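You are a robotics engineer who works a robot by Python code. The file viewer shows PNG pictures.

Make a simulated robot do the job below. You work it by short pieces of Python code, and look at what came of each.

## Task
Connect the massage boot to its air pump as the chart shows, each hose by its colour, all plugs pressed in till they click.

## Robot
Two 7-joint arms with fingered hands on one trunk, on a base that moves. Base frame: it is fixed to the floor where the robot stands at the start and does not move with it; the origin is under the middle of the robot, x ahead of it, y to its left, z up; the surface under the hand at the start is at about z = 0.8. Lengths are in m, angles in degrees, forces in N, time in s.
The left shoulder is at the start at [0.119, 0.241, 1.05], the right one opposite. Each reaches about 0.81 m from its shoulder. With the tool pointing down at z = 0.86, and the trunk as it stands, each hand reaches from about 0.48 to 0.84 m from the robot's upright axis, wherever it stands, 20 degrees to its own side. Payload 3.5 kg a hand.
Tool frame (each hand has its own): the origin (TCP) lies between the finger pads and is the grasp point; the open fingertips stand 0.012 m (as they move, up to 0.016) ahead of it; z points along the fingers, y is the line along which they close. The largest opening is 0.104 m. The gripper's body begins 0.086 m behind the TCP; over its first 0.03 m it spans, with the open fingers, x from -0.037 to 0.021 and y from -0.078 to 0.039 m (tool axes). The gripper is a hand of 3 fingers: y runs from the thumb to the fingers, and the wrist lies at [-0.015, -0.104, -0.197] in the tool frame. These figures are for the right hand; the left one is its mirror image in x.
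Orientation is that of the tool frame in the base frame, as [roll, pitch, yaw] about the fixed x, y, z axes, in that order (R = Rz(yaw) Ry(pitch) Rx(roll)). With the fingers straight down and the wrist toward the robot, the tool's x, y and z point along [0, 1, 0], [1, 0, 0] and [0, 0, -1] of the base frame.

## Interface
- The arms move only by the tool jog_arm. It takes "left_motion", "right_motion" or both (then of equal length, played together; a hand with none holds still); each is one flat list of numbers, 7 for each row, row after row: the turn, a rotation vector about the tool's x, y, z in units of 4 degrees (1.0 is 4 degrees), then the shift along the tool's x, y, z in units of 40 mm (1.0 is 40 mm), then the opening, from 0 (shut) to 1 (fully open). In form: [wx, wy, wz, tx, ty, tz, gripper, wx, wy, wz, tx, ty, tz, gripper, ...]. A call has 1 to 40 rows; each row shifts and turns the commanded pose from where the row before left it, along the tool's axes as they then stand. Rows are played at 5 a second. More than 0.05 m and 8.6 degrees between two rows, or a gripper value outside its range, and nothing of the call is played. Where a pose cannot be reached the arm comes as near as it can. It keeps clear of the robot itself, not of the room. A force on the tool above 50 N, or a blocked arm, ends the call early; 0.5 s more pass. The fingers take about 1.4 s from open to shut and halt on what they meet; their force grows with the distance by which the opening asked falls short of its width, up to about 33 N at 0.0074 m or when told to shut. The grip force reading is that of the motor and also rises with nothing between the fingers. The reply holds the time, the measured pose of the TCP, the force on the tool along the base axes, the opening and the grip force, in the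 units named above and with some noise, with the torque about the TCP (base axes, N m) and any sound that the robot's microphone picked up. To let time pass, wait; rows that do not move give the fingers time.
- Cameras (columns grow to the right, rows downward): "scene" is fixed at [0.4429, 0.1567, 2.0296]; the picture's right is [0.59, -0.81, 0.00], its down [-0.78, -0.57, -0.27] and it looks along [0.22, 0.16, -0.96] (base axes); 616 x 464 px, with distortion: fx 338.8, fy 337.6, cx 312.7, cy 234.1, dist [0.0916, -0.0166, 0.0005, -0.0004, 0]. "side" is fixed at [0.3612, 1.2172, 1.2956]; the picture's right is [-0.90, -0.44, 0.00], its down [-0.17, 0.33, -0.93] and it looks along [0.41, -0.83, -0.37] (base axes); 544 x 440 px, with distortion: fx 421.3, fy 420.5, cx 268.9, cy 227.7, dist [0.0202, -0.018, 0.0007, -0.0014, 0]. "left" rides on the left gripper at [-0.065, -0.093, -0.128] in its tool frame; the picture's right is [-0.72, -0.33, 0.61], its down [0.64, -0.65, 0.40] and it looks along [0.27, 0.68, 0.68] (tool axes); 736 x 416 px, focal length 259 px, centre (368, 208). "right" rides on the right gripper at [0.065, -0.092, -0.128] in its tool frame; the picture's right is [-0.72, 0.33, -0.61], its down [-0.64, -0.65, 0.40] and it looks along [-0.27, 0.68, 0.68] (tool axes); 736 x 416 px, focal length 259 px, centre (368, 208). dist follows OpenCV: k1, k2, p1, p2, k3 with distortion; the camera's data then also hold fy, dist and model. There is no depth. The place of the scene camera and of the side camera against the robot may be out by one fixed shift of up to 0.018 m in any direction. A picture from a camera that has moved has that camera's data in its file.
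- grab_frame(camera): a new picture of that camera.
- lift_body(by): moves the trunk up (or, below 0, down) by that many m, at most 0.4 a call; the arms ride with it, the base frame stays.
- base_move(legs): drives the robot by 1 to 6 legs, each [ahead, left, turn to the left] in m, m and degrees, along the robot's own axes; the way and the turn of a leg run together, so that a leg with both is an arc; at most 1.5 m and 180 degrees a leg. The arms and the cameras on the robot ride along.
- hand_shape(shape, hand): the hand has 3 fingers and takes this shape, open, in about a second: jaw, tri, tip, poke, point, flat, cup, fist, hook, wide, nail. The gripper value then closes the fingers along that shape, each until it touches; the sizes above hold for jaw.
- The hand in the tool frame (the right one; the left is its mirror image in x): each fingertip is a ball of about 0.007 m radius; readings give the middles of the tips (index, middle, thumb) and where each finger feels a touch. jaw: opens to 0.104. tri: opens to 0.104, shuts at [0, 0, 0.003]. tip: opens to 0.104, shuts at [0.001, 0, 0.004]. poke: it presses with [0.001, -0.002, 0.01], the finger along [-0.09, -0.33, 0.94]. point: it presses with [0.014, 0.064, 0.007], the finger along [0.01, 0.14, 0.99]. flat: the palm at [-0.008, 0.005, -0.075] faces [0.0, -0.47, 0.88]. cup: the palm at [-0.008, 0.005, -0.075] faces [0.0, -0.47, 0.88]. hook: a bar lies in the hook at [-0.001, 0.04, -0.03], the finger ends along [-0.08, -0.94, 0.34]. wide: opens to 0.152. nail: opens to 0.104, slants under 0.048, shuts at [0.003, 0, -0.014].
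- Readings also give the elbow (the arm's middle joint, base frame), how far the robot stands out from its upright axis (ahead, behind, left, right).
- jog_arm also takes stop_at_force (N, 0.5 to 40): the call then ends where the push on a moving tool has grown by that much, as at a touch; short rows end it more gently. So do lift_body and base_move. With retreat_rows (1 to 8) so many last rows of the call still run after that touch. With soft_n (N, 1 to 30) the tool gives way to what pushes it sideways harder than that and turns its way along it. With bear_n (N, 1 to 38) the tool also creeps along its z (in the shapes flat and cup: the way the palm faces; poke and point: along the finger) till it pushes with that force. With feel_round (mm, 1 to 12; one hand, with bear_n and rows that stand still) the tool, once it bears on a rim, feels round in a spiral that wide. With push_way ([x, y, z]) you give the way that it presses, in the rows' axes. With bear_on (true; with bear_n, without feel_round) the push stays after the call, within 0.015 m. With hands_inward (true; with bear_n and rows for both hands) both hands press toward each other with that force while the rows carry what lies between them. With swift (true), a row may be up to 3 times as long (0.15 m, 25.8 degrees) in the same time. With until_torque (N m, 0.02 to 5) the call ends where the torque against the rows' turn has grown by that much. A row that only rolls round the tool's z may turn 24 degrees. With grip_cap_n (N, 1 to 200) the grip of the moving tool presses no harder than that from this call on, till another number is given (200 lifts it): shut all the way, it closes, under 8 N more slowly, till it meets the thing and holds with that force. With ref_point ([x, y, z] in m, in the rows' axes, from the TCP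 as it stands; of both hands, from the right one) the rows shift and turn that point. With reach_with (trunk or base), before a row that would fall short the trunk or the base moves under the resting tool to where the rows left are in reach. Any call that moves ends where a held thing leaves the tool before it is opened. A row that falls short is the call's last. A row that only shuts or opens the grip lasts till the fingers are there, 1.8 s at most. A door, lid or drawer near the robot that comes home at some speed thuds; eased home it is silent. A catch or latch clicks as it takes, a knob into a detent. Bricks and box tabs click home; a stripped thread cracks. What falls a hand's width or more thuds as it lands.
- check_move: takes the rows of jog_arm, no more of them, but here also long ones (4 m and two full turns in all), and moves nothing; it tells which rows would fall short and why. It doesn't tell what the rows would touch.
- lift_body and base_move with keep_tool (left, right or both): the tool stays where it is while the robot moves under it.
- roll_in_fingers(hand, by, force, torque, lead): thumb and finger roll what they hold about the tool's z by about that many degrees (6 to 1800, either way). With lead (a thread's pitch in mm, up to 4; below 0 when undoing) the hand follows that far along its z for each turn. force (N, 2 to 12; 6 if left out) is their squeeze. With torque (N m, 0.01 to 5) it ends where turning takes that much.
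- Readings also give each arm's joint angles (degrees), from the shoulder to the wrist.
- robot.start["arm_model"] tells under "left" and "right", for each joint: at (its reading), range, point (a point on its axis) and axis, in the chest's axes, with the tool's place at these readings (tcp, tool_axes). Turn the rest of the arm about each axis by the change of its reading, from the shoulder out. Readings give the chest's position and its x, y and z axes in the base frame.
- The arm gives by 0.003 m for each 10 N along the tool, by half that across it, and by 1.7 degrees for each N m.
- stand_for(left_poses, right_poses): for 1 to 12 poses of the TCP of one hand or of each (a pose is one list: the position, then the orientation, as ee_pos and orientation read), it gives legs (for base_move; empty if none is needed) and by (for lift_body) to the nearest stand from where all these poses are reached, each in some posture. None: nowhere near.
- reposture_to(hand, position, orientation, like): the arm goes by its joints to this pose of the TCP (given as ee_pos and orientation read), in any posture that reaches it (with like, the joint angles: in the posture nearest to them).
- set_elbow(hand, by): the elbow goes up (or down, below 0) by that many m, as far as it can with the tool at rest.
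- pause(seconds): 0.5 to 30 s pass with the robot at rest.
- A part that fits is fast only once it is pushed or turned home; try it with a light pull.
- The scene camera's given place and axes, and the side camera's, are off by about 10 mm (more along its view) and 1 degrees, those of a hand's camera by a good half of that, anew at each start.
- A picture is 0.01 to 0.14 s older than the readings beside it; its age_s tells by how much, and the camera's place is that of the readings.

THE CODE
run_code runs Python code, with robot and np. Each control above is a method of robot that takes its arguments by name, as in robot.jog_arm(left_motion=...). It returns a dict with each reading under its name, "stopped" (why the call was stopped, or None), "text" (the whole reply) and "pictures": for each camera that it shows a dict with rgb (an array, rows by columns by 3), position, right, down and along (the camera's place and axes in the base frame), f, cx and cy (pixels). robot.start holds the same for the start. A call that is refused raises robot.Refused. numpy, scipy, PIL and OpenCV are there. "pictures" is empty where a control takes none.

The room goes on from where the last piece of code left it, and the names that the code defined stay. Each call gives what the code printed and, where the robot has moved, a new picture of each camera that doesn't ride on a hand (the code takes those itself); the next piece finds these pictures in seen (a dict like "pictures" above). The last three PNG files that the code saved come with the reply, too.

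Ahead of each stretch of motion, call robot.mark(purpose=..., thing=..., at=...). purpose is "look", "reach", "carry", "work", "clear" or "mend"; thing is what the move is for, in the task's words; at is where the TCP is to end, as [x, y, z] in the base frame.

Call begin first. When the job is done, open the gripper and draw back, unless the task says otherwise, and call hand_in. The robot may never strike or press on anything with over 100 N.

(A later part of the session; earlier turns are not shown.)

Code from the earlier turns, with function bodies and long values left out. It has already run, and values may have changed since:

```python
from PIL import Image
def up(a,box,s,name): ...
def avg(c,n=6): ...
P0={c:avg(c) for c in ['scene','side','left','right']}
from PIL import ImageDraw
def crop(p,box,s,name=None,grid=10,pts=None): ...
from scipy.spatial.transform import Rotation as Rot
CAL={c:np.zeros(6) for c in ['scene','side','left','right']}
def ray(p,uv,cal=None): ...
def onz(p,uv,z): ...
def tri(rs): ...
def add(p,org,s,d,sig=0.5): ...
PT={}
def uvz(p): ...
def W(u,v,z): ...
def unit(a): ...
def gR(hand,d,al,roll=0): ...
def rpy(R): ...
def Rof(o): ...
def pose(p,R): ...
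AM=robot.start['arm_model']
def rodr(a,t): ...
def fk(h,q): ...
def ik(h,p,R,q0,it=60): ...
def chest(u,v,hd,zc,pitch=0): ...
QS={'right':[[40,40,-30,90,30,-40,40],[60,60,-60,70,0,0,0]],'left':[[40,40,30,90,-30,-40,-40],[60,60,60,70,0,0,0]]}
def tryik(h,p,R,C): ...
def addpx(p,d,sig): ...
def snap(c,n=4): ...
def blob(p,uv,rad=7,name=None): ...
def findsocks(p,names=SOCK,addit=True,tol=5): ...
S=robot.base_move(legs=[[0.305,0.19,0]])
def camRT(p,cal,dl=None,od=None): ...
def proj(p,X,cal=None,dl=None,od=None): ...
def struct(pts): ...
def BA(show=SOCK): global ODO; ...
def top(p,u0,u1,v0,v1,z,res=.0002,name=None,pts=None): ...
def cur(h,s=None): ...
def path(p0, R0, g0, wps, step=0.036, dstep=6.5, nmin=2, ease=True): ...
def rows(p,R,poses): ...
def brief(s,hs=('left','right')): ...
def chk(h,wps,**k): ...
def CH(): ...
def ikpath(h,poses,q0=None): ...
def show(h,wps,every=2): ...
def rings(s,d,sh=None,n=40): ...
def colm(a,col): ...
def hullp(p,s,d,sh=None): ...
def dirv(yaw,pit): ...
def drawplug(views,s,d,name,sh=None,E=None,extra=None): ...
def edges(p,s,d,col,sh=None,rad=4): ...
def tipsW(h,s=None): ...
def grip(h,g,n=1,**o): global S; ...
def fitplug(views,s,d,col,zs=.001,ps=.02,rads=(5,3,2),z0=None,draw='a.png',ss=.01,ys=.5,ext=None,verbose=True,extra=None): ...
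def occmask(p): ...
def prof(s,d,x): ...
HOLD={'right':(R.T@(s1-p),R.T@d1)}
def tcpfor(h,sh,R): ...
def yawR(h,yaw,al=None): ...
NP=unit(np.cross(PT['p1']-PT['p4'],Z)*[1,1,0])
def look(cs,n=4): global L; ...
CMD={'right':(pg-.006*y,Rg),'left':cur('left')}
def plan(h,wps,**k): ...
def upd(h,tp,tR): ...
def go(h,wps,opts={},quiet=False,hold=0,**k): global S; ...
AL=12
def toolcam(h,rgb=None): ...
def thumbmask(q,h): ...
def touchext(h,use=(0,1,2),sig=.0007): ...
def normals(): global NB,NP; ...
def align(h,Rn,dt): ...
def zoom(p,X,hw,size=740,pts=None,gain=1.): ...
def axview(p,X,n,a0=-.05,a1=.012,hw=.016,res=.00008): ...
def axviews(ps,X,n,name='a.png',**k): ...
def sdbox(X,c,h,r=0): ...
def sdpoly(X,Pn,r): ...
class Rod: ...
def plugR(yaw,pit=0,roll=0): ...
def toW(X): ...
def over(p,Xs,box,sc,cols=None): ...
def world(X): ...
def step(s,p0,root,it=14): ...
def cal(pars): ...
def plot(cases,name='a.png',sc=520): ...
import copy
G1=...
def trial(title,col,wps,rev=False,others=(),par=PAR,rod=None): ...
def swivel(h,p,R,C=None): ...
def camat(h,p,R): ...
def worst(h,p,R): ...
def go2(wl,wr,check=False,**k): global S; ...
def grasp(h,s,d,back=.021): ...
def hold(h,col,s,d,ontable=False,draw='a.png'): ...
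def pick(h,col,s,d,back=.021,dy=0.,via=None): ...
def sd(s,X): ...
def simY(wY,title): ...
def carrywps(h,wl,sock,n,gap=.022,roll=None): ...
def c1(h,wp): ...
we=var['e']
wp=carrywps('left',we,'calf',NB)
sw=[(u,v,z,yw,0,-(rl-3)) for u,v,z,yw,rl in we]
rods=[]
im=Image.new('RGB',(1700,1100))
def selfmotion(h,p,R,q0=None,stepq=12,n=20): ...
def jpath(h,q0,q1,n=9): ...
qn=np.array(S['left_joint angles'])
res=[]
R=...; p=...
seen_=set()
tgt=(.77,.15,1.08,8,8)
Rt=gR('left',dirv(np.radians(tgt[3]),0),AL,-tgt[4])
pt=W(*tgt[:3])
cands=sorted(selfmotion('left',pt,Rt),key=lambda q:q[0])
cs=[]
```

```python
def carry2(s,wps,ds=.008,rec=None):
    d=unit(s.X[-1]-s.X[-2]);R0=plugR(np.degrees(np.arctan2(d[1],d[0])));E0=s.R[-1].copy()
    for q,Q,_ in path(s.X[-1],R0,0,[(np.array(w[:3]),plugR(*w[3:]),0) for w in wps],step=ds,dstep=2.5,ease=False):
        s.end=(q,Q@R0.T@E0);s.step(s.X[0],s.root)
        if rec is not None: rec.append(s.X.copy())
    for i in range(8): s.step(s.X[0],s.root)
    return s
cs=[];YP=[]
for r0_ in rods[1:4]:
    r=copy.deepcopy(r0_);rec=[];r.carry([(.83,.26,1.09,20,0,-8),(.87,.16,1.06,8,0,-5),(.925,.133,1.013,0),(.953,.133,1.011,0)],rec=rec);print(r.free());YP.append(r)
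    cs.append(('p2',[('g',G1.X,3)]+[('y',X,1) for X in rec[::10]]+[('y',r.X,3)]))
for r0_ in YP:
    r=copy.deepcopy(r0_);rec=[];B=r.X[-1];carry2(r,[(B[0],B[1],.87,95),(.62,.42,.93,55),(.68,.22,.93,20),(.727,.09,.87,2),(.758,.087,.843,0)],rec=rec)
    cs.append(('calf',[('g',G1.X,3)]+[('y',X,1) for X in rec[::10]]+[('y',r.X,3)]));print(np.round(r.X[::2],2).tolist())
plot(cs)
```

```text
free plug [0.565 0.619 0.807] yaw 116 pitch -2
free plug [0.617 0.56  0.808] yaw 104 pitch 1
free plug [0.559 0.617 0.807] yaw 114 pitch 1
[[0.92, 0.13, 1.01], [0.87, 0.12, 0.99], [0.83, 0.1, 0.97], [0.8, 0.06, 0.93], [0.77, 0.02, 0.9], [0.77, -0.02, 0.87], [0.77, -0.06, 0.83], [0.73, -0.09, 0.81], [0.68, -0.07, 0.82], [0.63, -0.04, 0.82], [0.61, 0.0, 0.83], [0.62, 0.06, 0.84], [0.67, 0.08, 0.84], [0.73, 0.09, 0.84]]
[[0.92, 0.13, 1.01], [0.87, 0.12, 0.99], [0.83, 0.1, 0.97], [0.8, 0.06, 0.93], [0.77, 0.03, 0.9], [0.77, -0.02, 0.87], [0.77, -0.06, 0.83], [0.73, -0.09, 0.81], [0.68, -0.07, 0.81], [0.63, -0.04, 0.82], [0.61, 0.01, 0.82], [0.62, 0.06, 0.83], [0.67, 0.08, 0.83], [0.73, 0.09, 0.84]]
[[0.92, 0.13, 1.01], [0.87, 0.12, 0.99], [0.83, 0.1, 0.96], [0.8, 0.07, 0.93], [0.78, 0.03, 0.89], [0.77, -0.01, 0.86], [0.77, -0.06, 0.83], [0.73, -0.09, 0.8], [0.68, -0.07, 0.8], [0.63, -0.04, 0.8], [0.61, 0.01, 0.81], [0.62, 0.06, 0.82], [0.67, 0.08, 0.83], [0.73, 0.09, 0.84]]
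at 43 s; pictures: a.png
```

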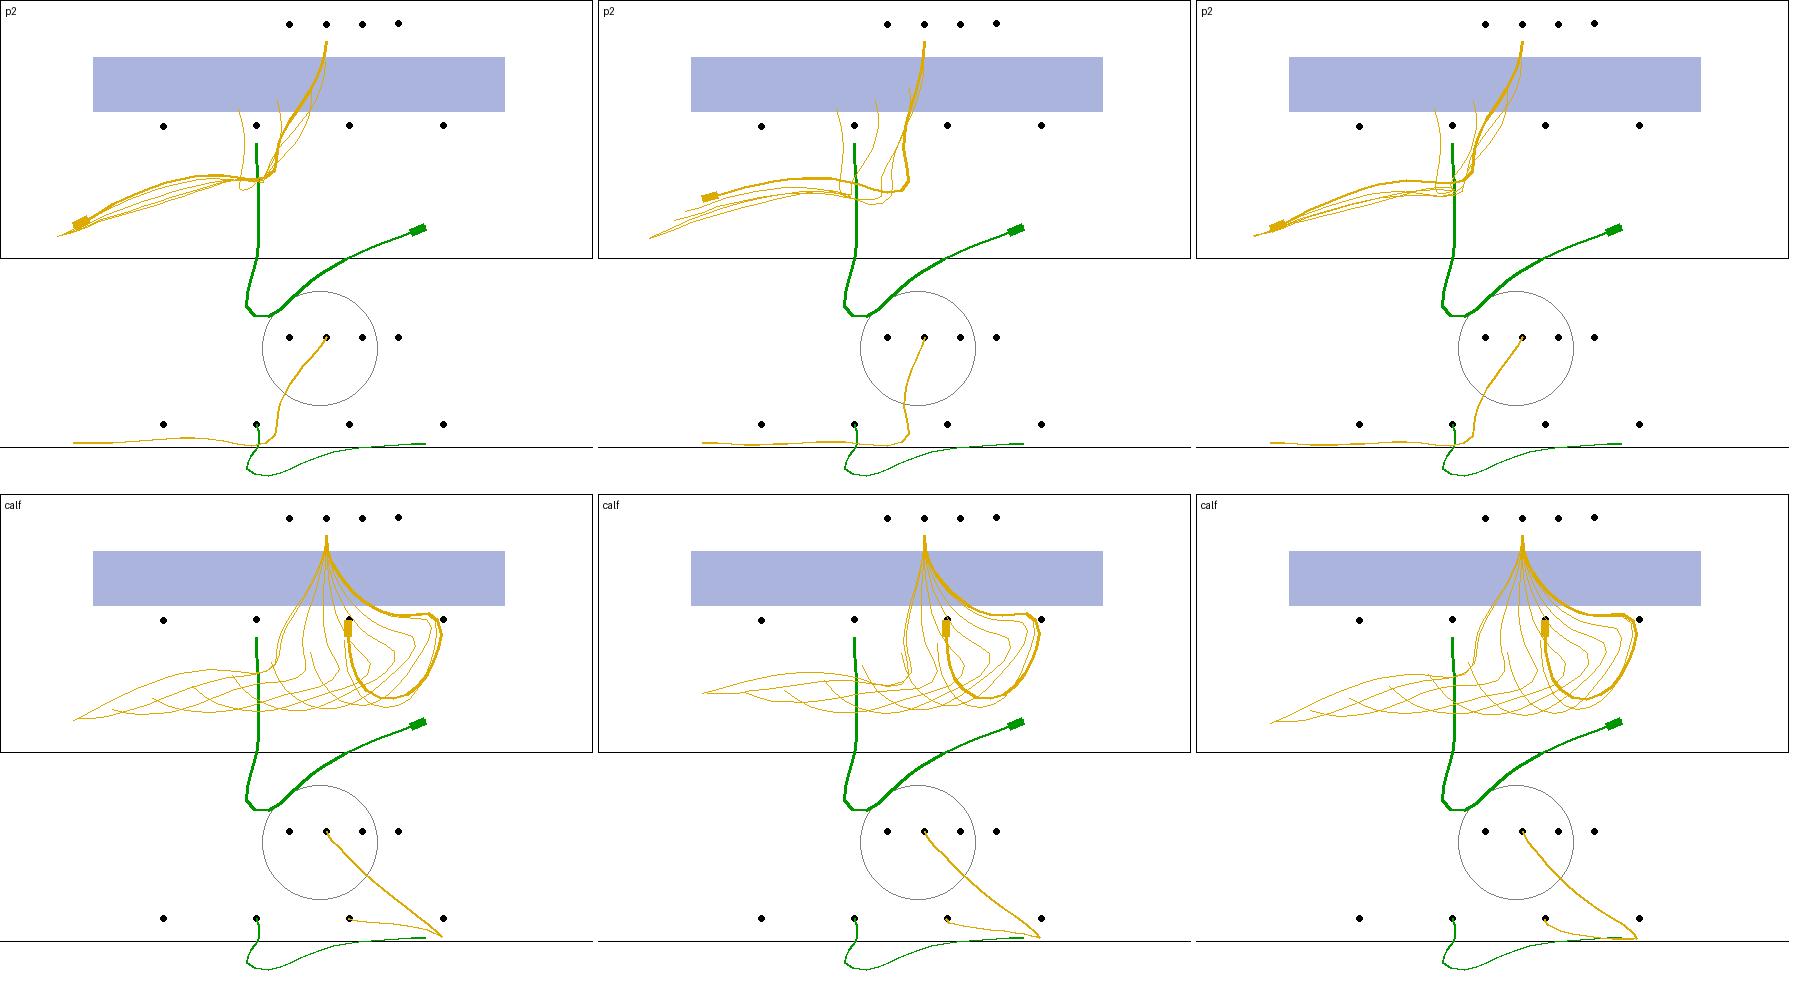

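```python
for tgt in[(.85,.16,1.06,6,8),(.87,.145,1.04,3,6)]:
    Rt=gR('left',dirv(np.radians(tgt[3]),0),AL,-tgt[4]);pt=W(*tgt[:3]);print(tgt)
    cands=sorted(selfmotion('left',pt,Rt),key=lambda q:q[0])
    for q in cands[::2]:
        o=jpath('left',qn,q,15);print(np.round(q),'min',np.round(o[:,:5].min(0),3),'max',np.round(o[:,:5].max(0),3),'elbow',o[-1,5:])
c1('left',carrywps('left',[(.87,.16,1.06,8,8)],'p2',NP))
```

```text
(0.85, 0.16, 1.06, 6, 8)
[  44.   -7.    0.  104.   36. -112.  -53.] min [ 0.798  0.16   0.988  7.836 -1.31 ] max [ 0.871  0.462  1.089 38.191  9.234] elbow [0.6202 0.3075 1.0352]
[  45.    5.  -10.  104.   48. -103.  -43.] min [ 0.798  0.16   0.996  7.836 -3.381] max [ 0.863  0.442  1.087 37.09   5.008] elbow [0.6326 0.3639 1.0374]
[ 48.  17. -21. 104.  59. -92. -35.] min [ 0.798  0.16   1.006  7.836 -5.56 ] max [ 0.859  0.427  1.085 36.59   2.513] elbow [0.6452 0.4193 1.0561]
[ 54.  28. -34. 104.  68. -81. -29.] min [ 0.798  0.16   1.017  7.836 -7.446] max [ 0.857  0.416  1.085 36.467  1.184] elbow [0.6565 0.4666 1.0894]
[ 63.  36. -48. 104.  75. -69. -25.] min [ 0.798  0.16   1.028  7.836 -8.932] max [ 0.855  0.406  1.085 36.627  0.356] elbow [0.6652 0.5009 1.1315]
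[ 69.  40. -56. 104.  79. -64. -24.] min [ 0.798  0.16   1.032  7.836 -9.779] max [ 0.855  0.402  1.085 36.83   0.171] elbow [0.6684 0.5128 1.1538]
[ 80.  44. -72. 104.  85. -53. -22.] min [  0.798   0.16    1.04    7.836 -11.609] max [ 0.853  0.396  1.085 37.251 -0.168] elbow [0.6729 0.5277 1.1983]
[ 93.  45. -89. 104.  92. -44. -22.] min [  0.798   0.16    1.047   7.836 -13.768] max [ 0.85   0.39   1.086 37.527 -0.442] elbow [0.6752 0.5325 1.2416]
[ 105.   44. -105.  104.  100.  -34.  -24.] min [  0.798   0.16    1.053   7.836 -16.423] max [ 0.85   0.383  1.086 37.406 -0.442] elbow [0.6755 0.5286 1.284 ]
[ 116.   41. -120.  104.  111.  -25.  -28.] min [  0.798   0.147   1.057   7.836 -19.645] max [ 0.85   0.377  1.086 37.272 -0.442] elbow [0.6741 0.517  1.3238]
[ 124.   37. -131.  104.  126.  -18.  -38.] min [  0.798   0.127   1.055   7.007 -22.585] max [ 0.85   0.371  1.086 36.464 -0.442] elbow [0.6716 0.5014 1.355 ]
[ 128.   33. -138.  104.  143.  -14.  -52.] min [  0.797   0.112   1.053   5.15  -24.721] max [ 0.85   0.365  1.086 35.193 -0.442] elbow [0.6691 0.4875 1.3752]
[ 131.   30. -142.  104.  160.  -12.  -67.] min [  0.784   0.1     1.051   3.266 -26.232] max [ 0.85   0.359  1.086 34.3   -0.442] elbow [0.667  0.476  1.3888]
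(0.87, 0.145, 1.04, 3, 6)
[  46.   -9.    1.   95.   32. -109.  -60.] min [ 0.798  0.145  0.967  4.858 -1.201] max [ 0.893  0.485  1.091 40.595 11.513] elbow [0.6245 0.294  1.0441]
[  46.  -15.    6.   95.   25. -112.  -66.] min [ 0.798  0.145  0.965  4.858 -0.684] max [ 0.899  0.499  1.095 41.957 14.441] elbow [0.6187 0.2693 1.0493]
[ 48.   7. -16.  95.  51. -97. -46.] min [ 0.798  0.145  0.98   4.858 -4.212] max [ 0.882  0.453  1.087 38.692  5.149] elbow [0.6446 0.3723 1.05  ]
[ 53.  18. -29.  95.  62. -86. -39.] min [ 0.798  0.145  0.99   4.858 -6.417] max [ 0.879  0.439  1.086 38.187  2.665] elbow [0.6583 0.4211 1.073 ]
[ 60.  28. -43.  95.  71. -75. -34.] min [ 0.798  0.145  1.001  4.858 -8.432] max [ 0.876  0.426  1.085 38.038  1.326] elbow [0.6703 0.4603 1.1081]
[ 64.  31. -50.  95.  76. -70. -33.] min [ 0.798  0.145  1.006  4.858 -9.338] max [ 0.875  0.421  1.085 38.163  0.781] elbow [0.6754 0.4752 1.1284]
[ 75.  37. -66.  95.  84. -59. -30.] min [  0.798   0.145   1.015   4.858 -11.498] max [ 0.872  0.411  1.085 38.47   0.179] elbow [0.6832 0.4955 1.1714]
[ 86.  39. -82.  95.  92. -49. -30.] min [  0.798   0.145   1.022   4.858 -13.884] max [ 0.87   0.404  1.085 38.697 -0.291] elbow [0.6882 0.5046 1.2148]
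[ 98.  39. -98.  95. 101. -39. -32.] min [  0.798   0.145   1.028   4.858 -16.629] max [ 0.87   0.397  1.085 38.608 -0.442] elbow [0.6908 0.5041 1.2573]
[ 108.   37. -113.   95.  113.  -31.  -36.] min [  0.798   0.139   1.035   4.858 -20.024] max [ 0.87   0.387  1.085 38.384 -0.442] elbow [0.6911 0.4952 1.2969]
[ 116.   33. -125.   95.  128.  -24.  -45.] min [  0.798   0.124   1.033   4.858 -23.318] max [ 0.87   0.381  1.084 37.743 -0.442] elbow [0.6896 0.481  1.3295]
[ 121.   29. -134.   95.  144.  -19.  -58.] min [  0.798   0.107   1.031   4.143 -26.035] max [ 0.87   0.375  1.084 36.592 -0.442] elbow [0.6873 0.4661 1.3529]
10 left hand would fall short: row 8, 9, 10 (row 8: joint 1, 2 at its end (1 is at the shoulder); short by 0.015 m and 2.0 degrees; another posture of the arm reaches the la
at 43 s; pictures: scene, side
```

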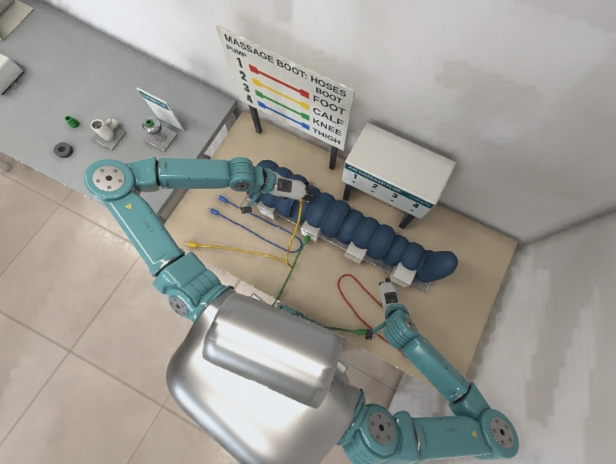

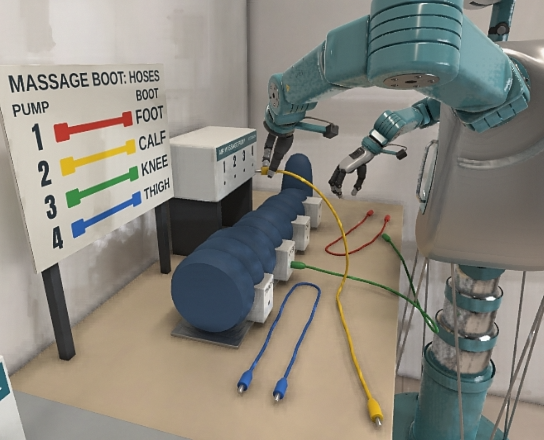

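```python
Rt=gR('left',dirv(np.radians(5),0),AL,-7);pt=W(.852,.155,1.07)
wp=carrywps('left',[],'p2',NP)
robot.mark(purpose='carry',thing='yellow hose plug to pump socket 2',at=[float(a) for a in wp[-1][0]])
S=robot.reposture_to(hand='left',position=[float(a) for a in pt],orientation=[float(a) for a in rpy(Rt)],like=[93,45,-89,104,92,-44,-22]);brief(S,['left'])
CMD['left']=cur('left')
look(['left','side','scene'])
o=findsocks(L['left'],['p2','p3','p4'],tol=6,addit=False)
crop(L['left'],(0,0,736,416),2,'b.png',grid=20,pts=list(o.values()));crop(L['side'],(200,120,480,430),4,'c.png')
p,R=cur('left');hold('left','y',p+R@HOLD['left'][0],R@HOLD['left'][1])
```

```text
Traceback (most recent call last):
  File "code58", line 5, in <module>
    S=robot.reposture_to(hand='left',position=[float(a) for a in pt],orientation=[float(a) for a in rpy(Rt)],like=[93,45,-89,104,92,-44,-22]);brief(S,['left'])
Refused: it found no way there; nothing moved
at 43 s; pictures: scene, side
```

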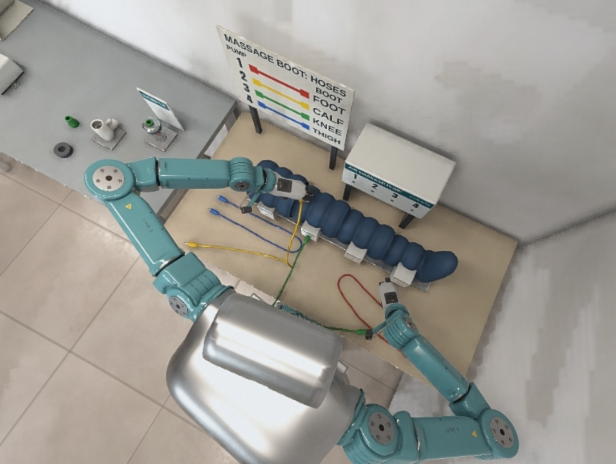

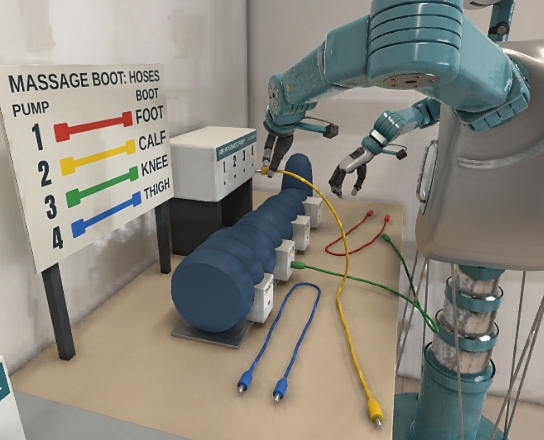

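```python
done=False
for tgt,j1 in[((.83,.17,1.09,6,8),105),((.80,.19,1.10,8,10),105),((.80,.19,1.10,8,10),125),((.80,.25,1.11,14,12),115),((.80,.25,1.11,14,12),135),((.79,.3,1.11,20,14),120)]:
    Rt=gR('left',dirv(np.radians(tgt[3]),0),AL,-tgt[4]);pt=W(*tgt[:3])
    q=min(selfmotion('left',pt,Rt,stepq=6,n=40),key=lambda q:abs(q[0]-j1));o=jpath('left',qn,q,15);print(tgt,np.round(q),'min',np.round(o[:,:5].min(0),3),'max',np.round(o[:,:5].max(0),3))
    if o[:,2].min()<1.04 or o[:,0].max()>.86: continue
    try:
        S=robot.reposture_to(hand='left',position=[float(a) for a in pt],orientation=[float(a) for a in rpy(Rt)],like=[float(a) for a in q]);brief(S,['left']);done=True;break
    except robot.Refused as e: print('refused',e)
```

```text
(0.83, 0.17, 1.09, 6, 8) [ 106.   48. -100.  110.   98.  -40.  -19.] min [  0.798   0.17    1.073   7.836 -14.472] max [ 0.835  0.378  1.09  36.102 -0.442]
refused it found no way there; nothing moved
(0.8, 0.19, 1.1, 8, 10) [104.  56. -96. 120.  92. -40. -12.] min [  0.798   0.19    1.084   9.812 -11.92 ] max [ 0.816  0.37   1.1   34.626 -0.442]
refused it found no way there; nothing moved
(0.8, 0.19, 1.1, 8, 10) [ 124.   52. -121.  120.  102.  -27.  -15.] min [  0.789   0.177   1.084   9.743 -15.332] max [ 0.817  0.364  1.104 34.833 -0.442]
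refused it found no way there; nothing moved
(0.8, 0.25, 1.11, 14, 12) [ 115.   67. -107.  124.   97.  -37.  -15.] min [ 0.798  0.25   1.084 15.786 -9.186] max [ 0.809  0.371  1.11  34.065 -0.286]
refused it found no way there; nothing moved
(0.8, 0.25, 1.11, 14, 12) [ 136.   62. -132.  124.  105.  -26.  -19.] min [  0.79    0.228   1.084  14.97  -12.415] max [ 0.809  0.365  1.11  34.069 -0.442]
refused it found no way there; nothing moved
(0.79, 0.3, 1.11, 20, 14) [ 120.   79. -111.  129.   96.  -37.  -16.] min [ 0.79   0.3    1.084 21.602 -5.761] max [ 0.803  0.378  1.11  33.917  0.193]
t 48.0 stopped None
left uvz [0.7912 0.2997 1.1108] rpy [165.8, -11.7, 31.5] F(uvz) [ 0.3 -0.   0.5] w 0.0127 gf 7.2 
   tips [[-0.006, 0.0115, 0.0031], [0.0112, 0.0114, 0.0037], [0.001, -0.0149, 0.003]] q [114.7, 79.0, -105.9, 128.9, 95.0, -38.0, -15.1] elbow [0.5367 0.6491 1.274 ]
  > left_touch: [[-0.0053, 0.0075, 0.0035], [0.0112, 0.0068, 0.0044], [0.0009, -0.01, 0.0038]]
at 48 s; pictures: scene, side
```

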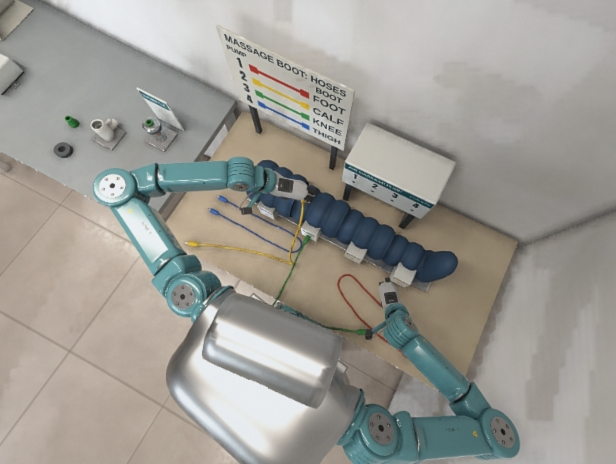

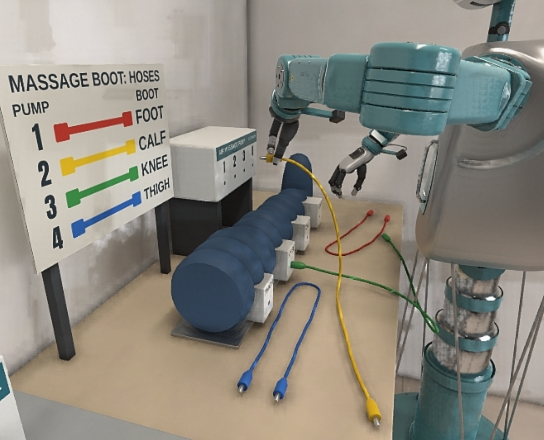

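```python
CMD['left']=cur('left')
p,R=cur('left');hold('left','y',p+R@HOLD['left'][0],R@HOLD['left'][1],draw=None)
wp=carrywps('left',[(.85,.2,1.10,10,9),(.908,.14,1.04,2,4)],'p2',NP);c1('left',wp)
go('left',wp,step=.03)
def inspect(h,col,sock,n,cams=('left','right','side','scene')):
    look(cams);p,R=cur(h);sg,dg=hold(h,col,p+R@HOLD[h][0],R@HOLD[h][1],draw='b.png')
    print('shoulder rel',uvz(sg-PT[sock]),'tip rel',uvz(sg+.015*dg-PT[sock]))
    axviews([L[c] for c in cams],PT[sock],n);return sg,dg
sg,dg=inspect('left','y','p2',NP)
```

```text
shoulder [0.8108 0.3073 1.1047] yaw 21.1 pitch 2.4 sd [0.0005 0.0005 0.0005] [1.5 1.4] n [35] rms 0.54
hold (array([ 0.0194, -0.0018,  0.0101]), array([ 0.9862, -0.0041,  0.1652])) [array([0.0262, 0.0135]), array([0.0092, 0.0141]), array([0.0192, 0.0137])]
10 every row is in reach
t 50.6 stopped None
left uvz [0.9095 0.1311 1.0167] rpy [176.8, -9.5, 8.5] F(uvz) [ 0.2  0.9 -1.5] w 0.0121 gf 6.9 
   tips [[-0.0059, 0.012, 0.0033], [0.0112, 0.0114, 0.0037], [-0.001, -0.0153, 0.0019]] q [95.0, 29.0, -98.0, 75.8, 113.7, -45.6, -48.8] elbow [0.7076 0.4553 1.244 ]
  > left_touch: [[-0.0042, 0.0073, 0.005], [0.0097, 0.0074, 0.0037], [0.0004, -0.0099, 0.0037]]
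  > left joints allow a turn about the tool's z of: [50.0, -20.0]
   err [-0.0012  0.     -0.0012] [-0.15 -0.01 -0.37]
shoulder [0.9303 0.1319 1.0107] yaw -0.3 pitch -0.9 sd [0.0009 0.0006 0.0009] [1.9 2.2] n [0] rms 0.71
hold (array([ 0.0196, -0.0012,  0.0093]), array([ 0.9834, -0.0021,  0.1815])) [array([0.0262, 0.0132]), array([0.0093, 0.0132]), array([0.0216, 0.0146])]
shoulder rel [-0.0231 -0.0008 -0.0003] tip rel [-0.0081 -0.0009 -0.0006]
at 53 s; pictures: scene, side, b.png, a.png
```

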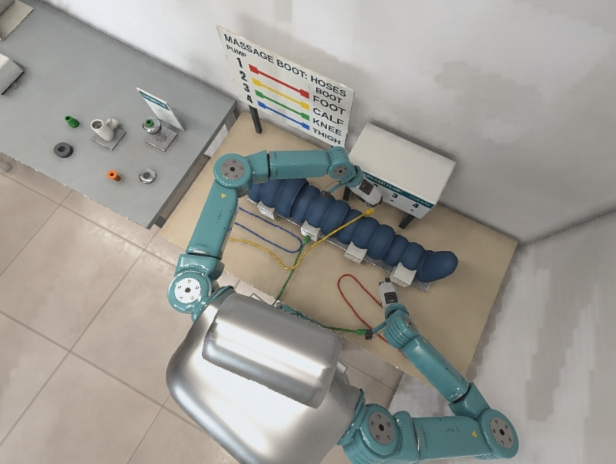

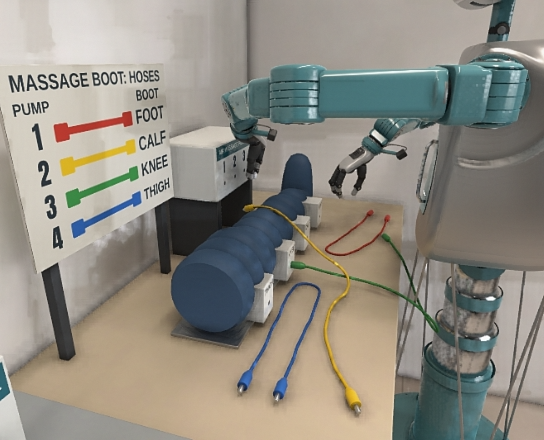

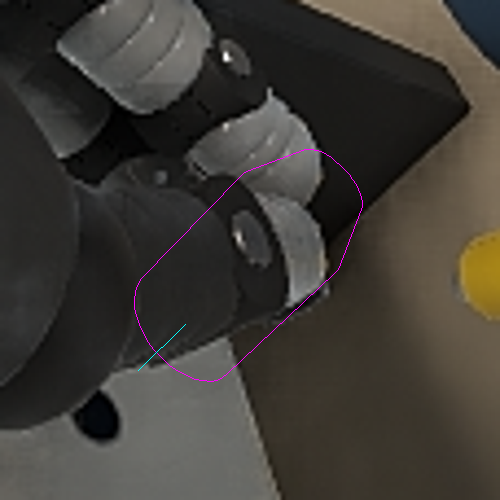

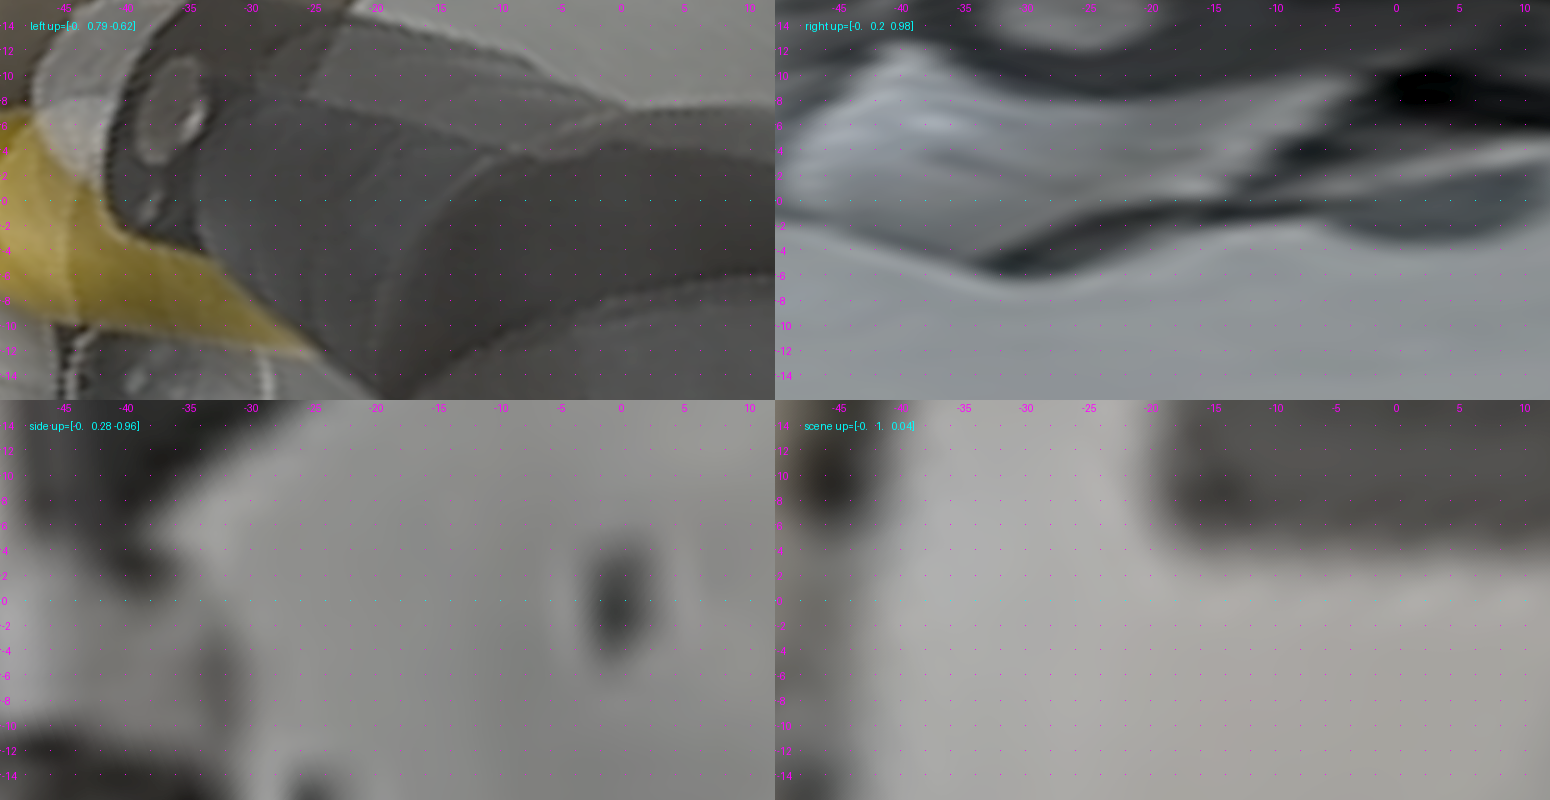

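```python
print(S['left_ft_torque'],S['left_contact_force'])
look(['left','right','side','scene'])
crop(L['left'],(0,0,736,416),2,'a.png',grid=20);crop(L['right'],(200,0,600,200),4,'b.png',grid=20)
im=Image.new('RGB',(1700,900));im.paste(crop(L['side'],(210,130,400,430),3),(0,0));im.paste(crop(L['scene'],(270,160,420,290),7),(600,0));im.save('c.png')
```

```text
[0.05, -0.02, -0.02] [0.1, 0.9, -1.5]
at 53 s; pictures: a.png, b.png, c.png
```

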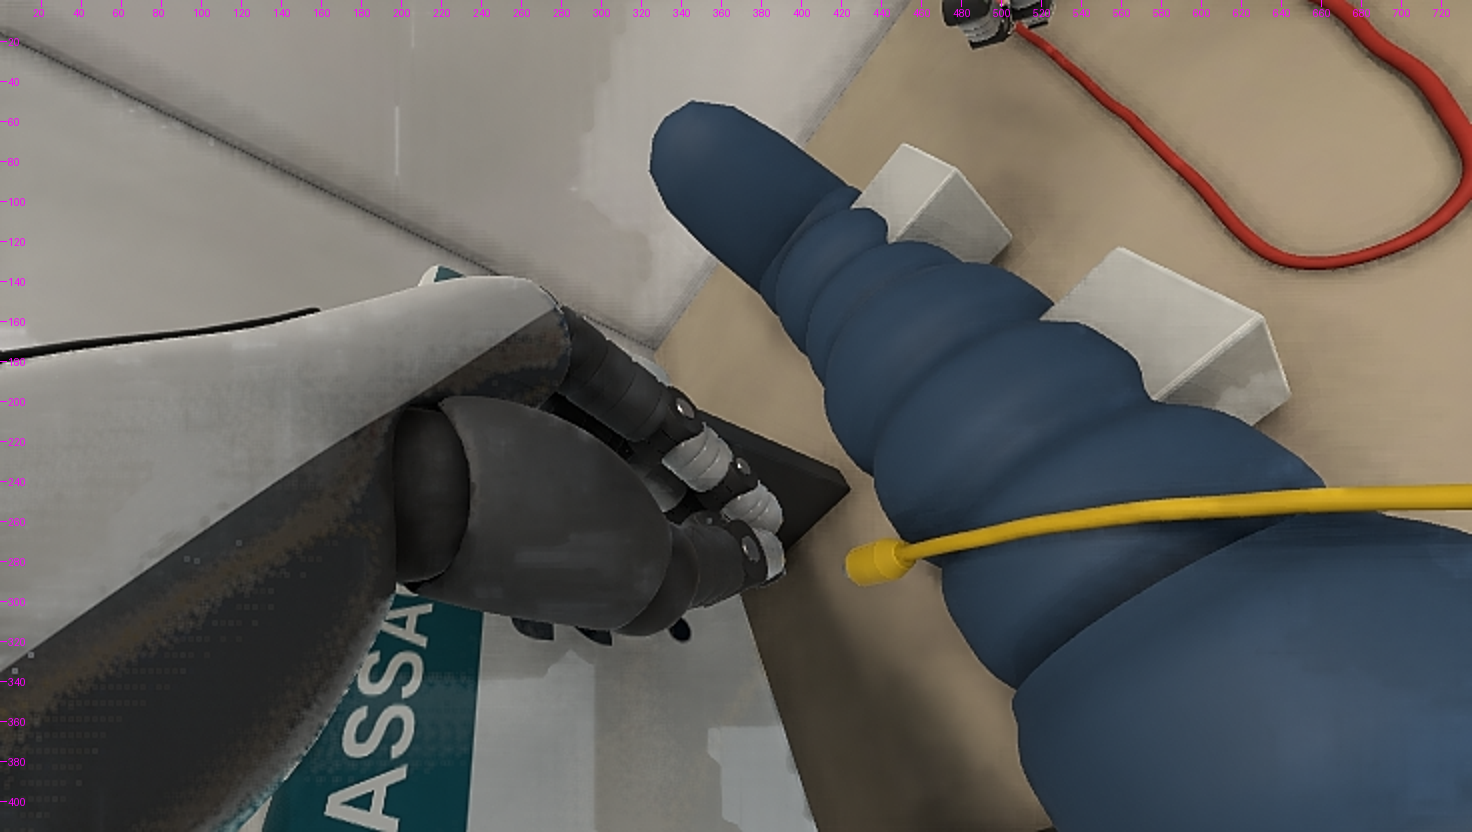

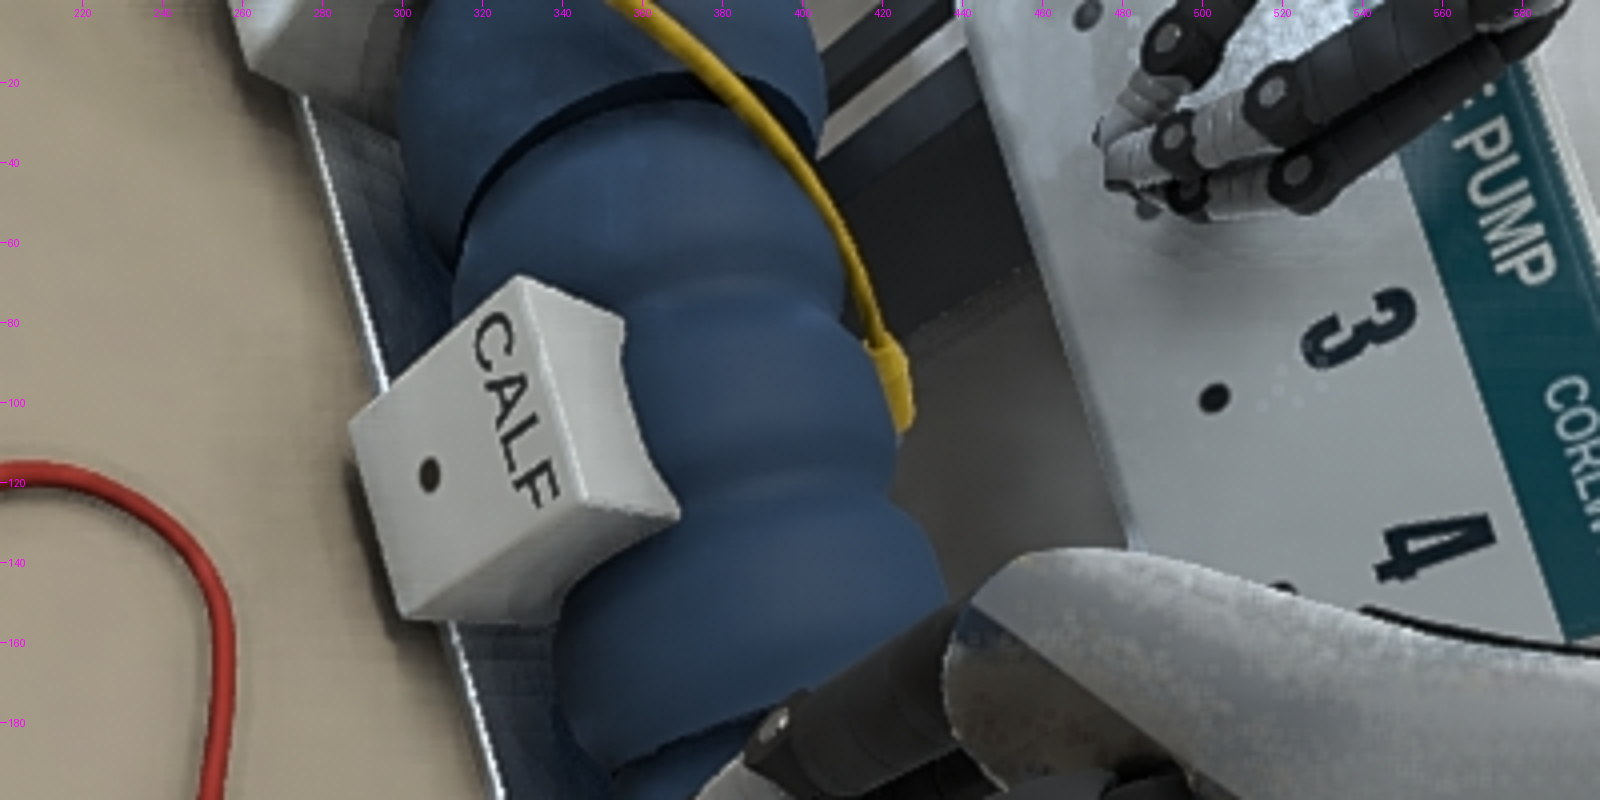

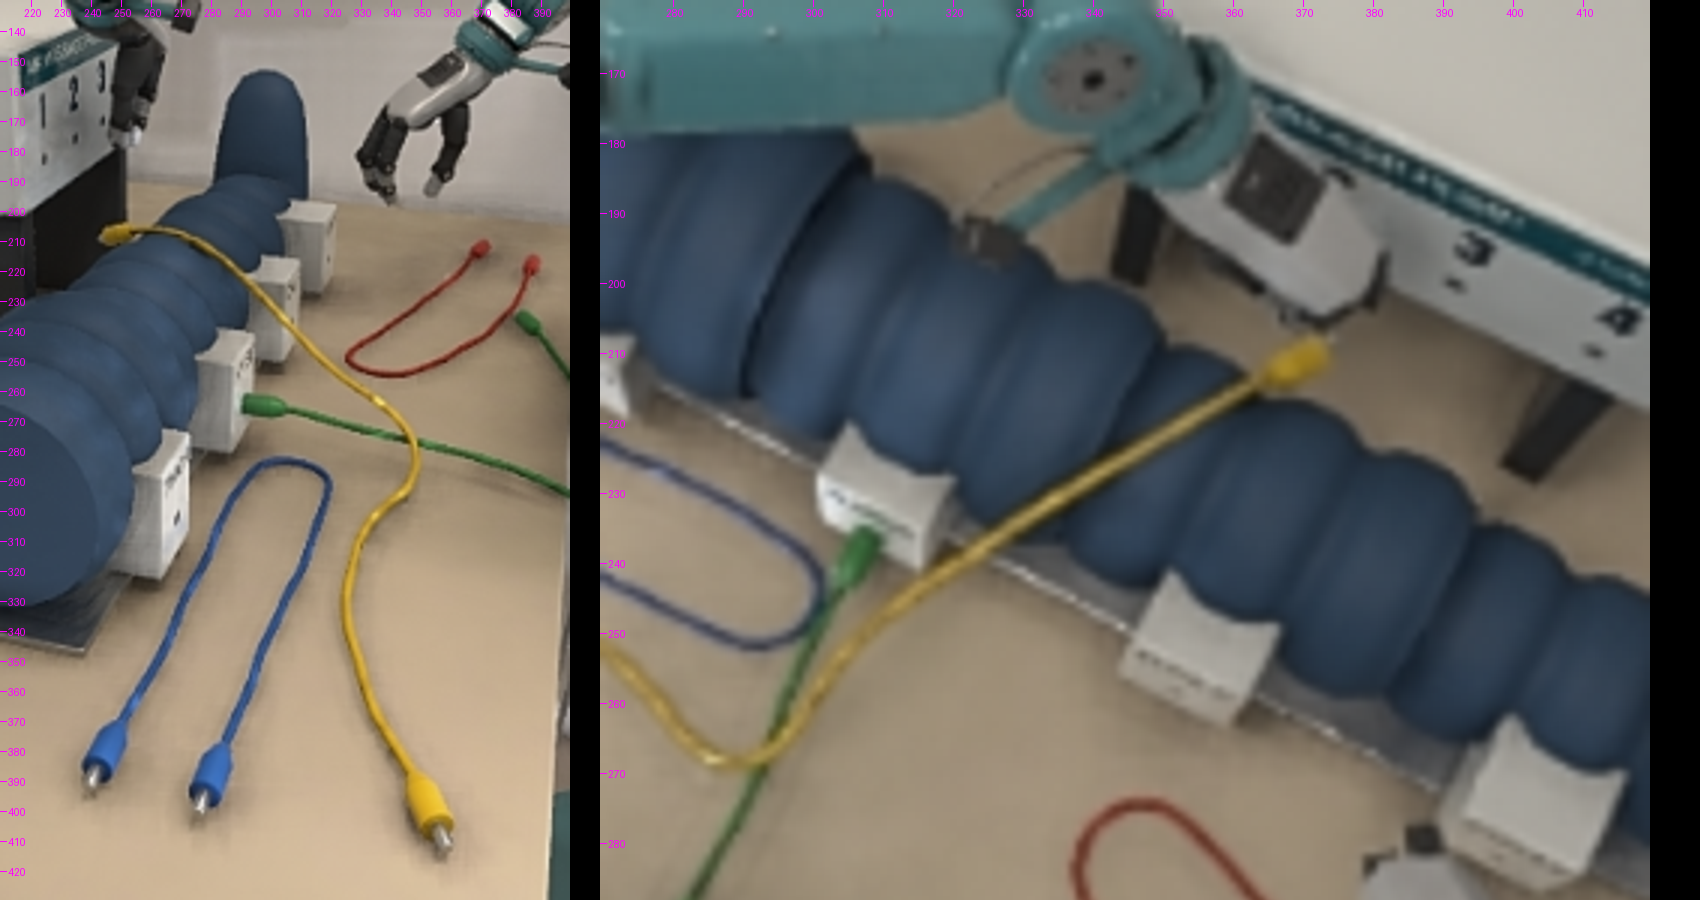

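```python
g0=tri([ray(L['left'],(430,282.5)),ray(L['side'],(244,208)),ray(L['scene'],(372.8,209.3))]);print(uvz(g0))
sg,dg=fitplug([L['left'],L['side'],L['scene']],g0,dirv(np.radians(-28),-.25),'y',zs=.01,ps=.3,rads=(6,4,3,2))
print('pump top-left',uvz(tri([ray(P0['side'],(215.5,147)),ray(P0['scene'],(344.5,161))])),'bottom-left',uvz(tri([ray(P0['side'],(217.5,201)),ray(P0['scene'],(341.5,180))])))
print('hose on boot',uvz(tri([ray(L['left'],(520,263)),ray(L['scene'],(355,218.5))])))
```

```text
[0.9367 0.1023 0.9108]
shoulder [0.9328 0.1025 0.9112] yaw -30.2 pitch -22.9 sd [0.0007 0.0005 0.001 ] [1.  1.3] n [58, 18, 16] rms 0.46
pump top-left [0.954  0.2454 1.1092] bottom-left [0.9553 0.2433 0.9747]
hose on boot [0.8614 0.1434 0.9364]
at 53 s; pictures: a.png
```

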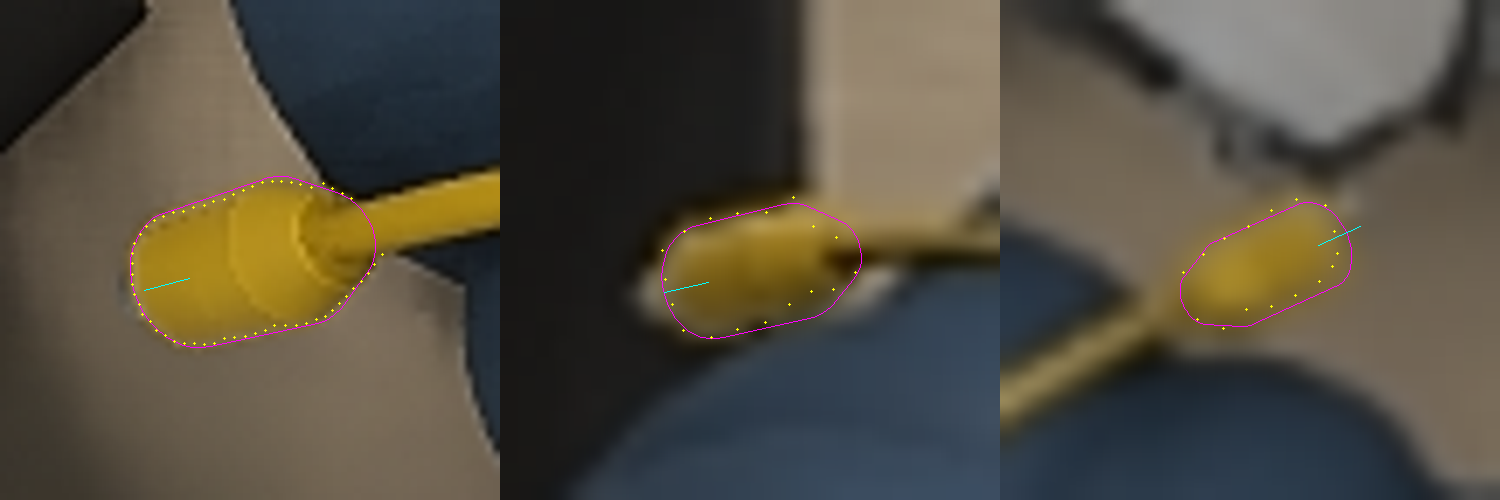

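```python
def handpts(h):
    m=np.array([-1,1,1.]) if h=='left' else np.ones(3)
    ax=unit([0,.6,.8]);w=np.array([-.015,-.104,-.197]);P=[]
    ex=np.array([1.,0,0]);ey=np.cross(ax,ex)
    for s_,r in[(.055,.036),(.075,.036),(.095,.028)]:
        P+=[w+ax*s_+r*(np.cos(t)*ex+np.sin(t)*ey) for t in np.linspace(0,6.283,20)]
    return np.array(P)*m,w*m
def drawhand(p,h,pos,R,box,sc):
    P,w=handpts(h);im=crop(p,box,sc,grid=0);d=ImageDraw.Draw(im);f=lambda X:[tuple((q-box[:2]+.5)*sc) for q in proj(p,X@R.T+pos)]
    for i in range(3): d.line(f(P[20*i:20*i+20]),fill='magenta')
    (x,y),=f(w[None]);_,t=camRT(p,CAL[p['name']]);r=.045*p['f']/np.linalg.norm(R@w+pos-t)*sc;d.ellipse([x-r,y-r,x+r,y+r],outline='yellow');return im
p,R=cur('left');r0=robot.start
im=Image.new('RGB',(1800,1300))
im.paste(drawhand(L['scene'],'left',p,R,(310,145,390,215),8),(0,0));im.paste(drawhand(L['side'],'left',p,R,(210,60,310,185),5),(650,0))
im.paste(drawhand(P0['scene'],'left',np.array(r0['left_ee_pos']),Rof(r0['left_orientation']),(160,275,255,370),6),(1200,0))
im.paste(drawhand(P0['side'],'right',np.array(r0['right_ee_pos']),Rof(r0['right_orientation']),(380,40,500,160),5),(0,650))
im.paste(drawhand(P0['scene'],'right',np.array(r0['right_ee_pos']),Rof(r0['right_orientation']),(325,320,425,430),6),(650,640));im.save('a.png')
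```

```text
at 53 s; pictures: a.png
```

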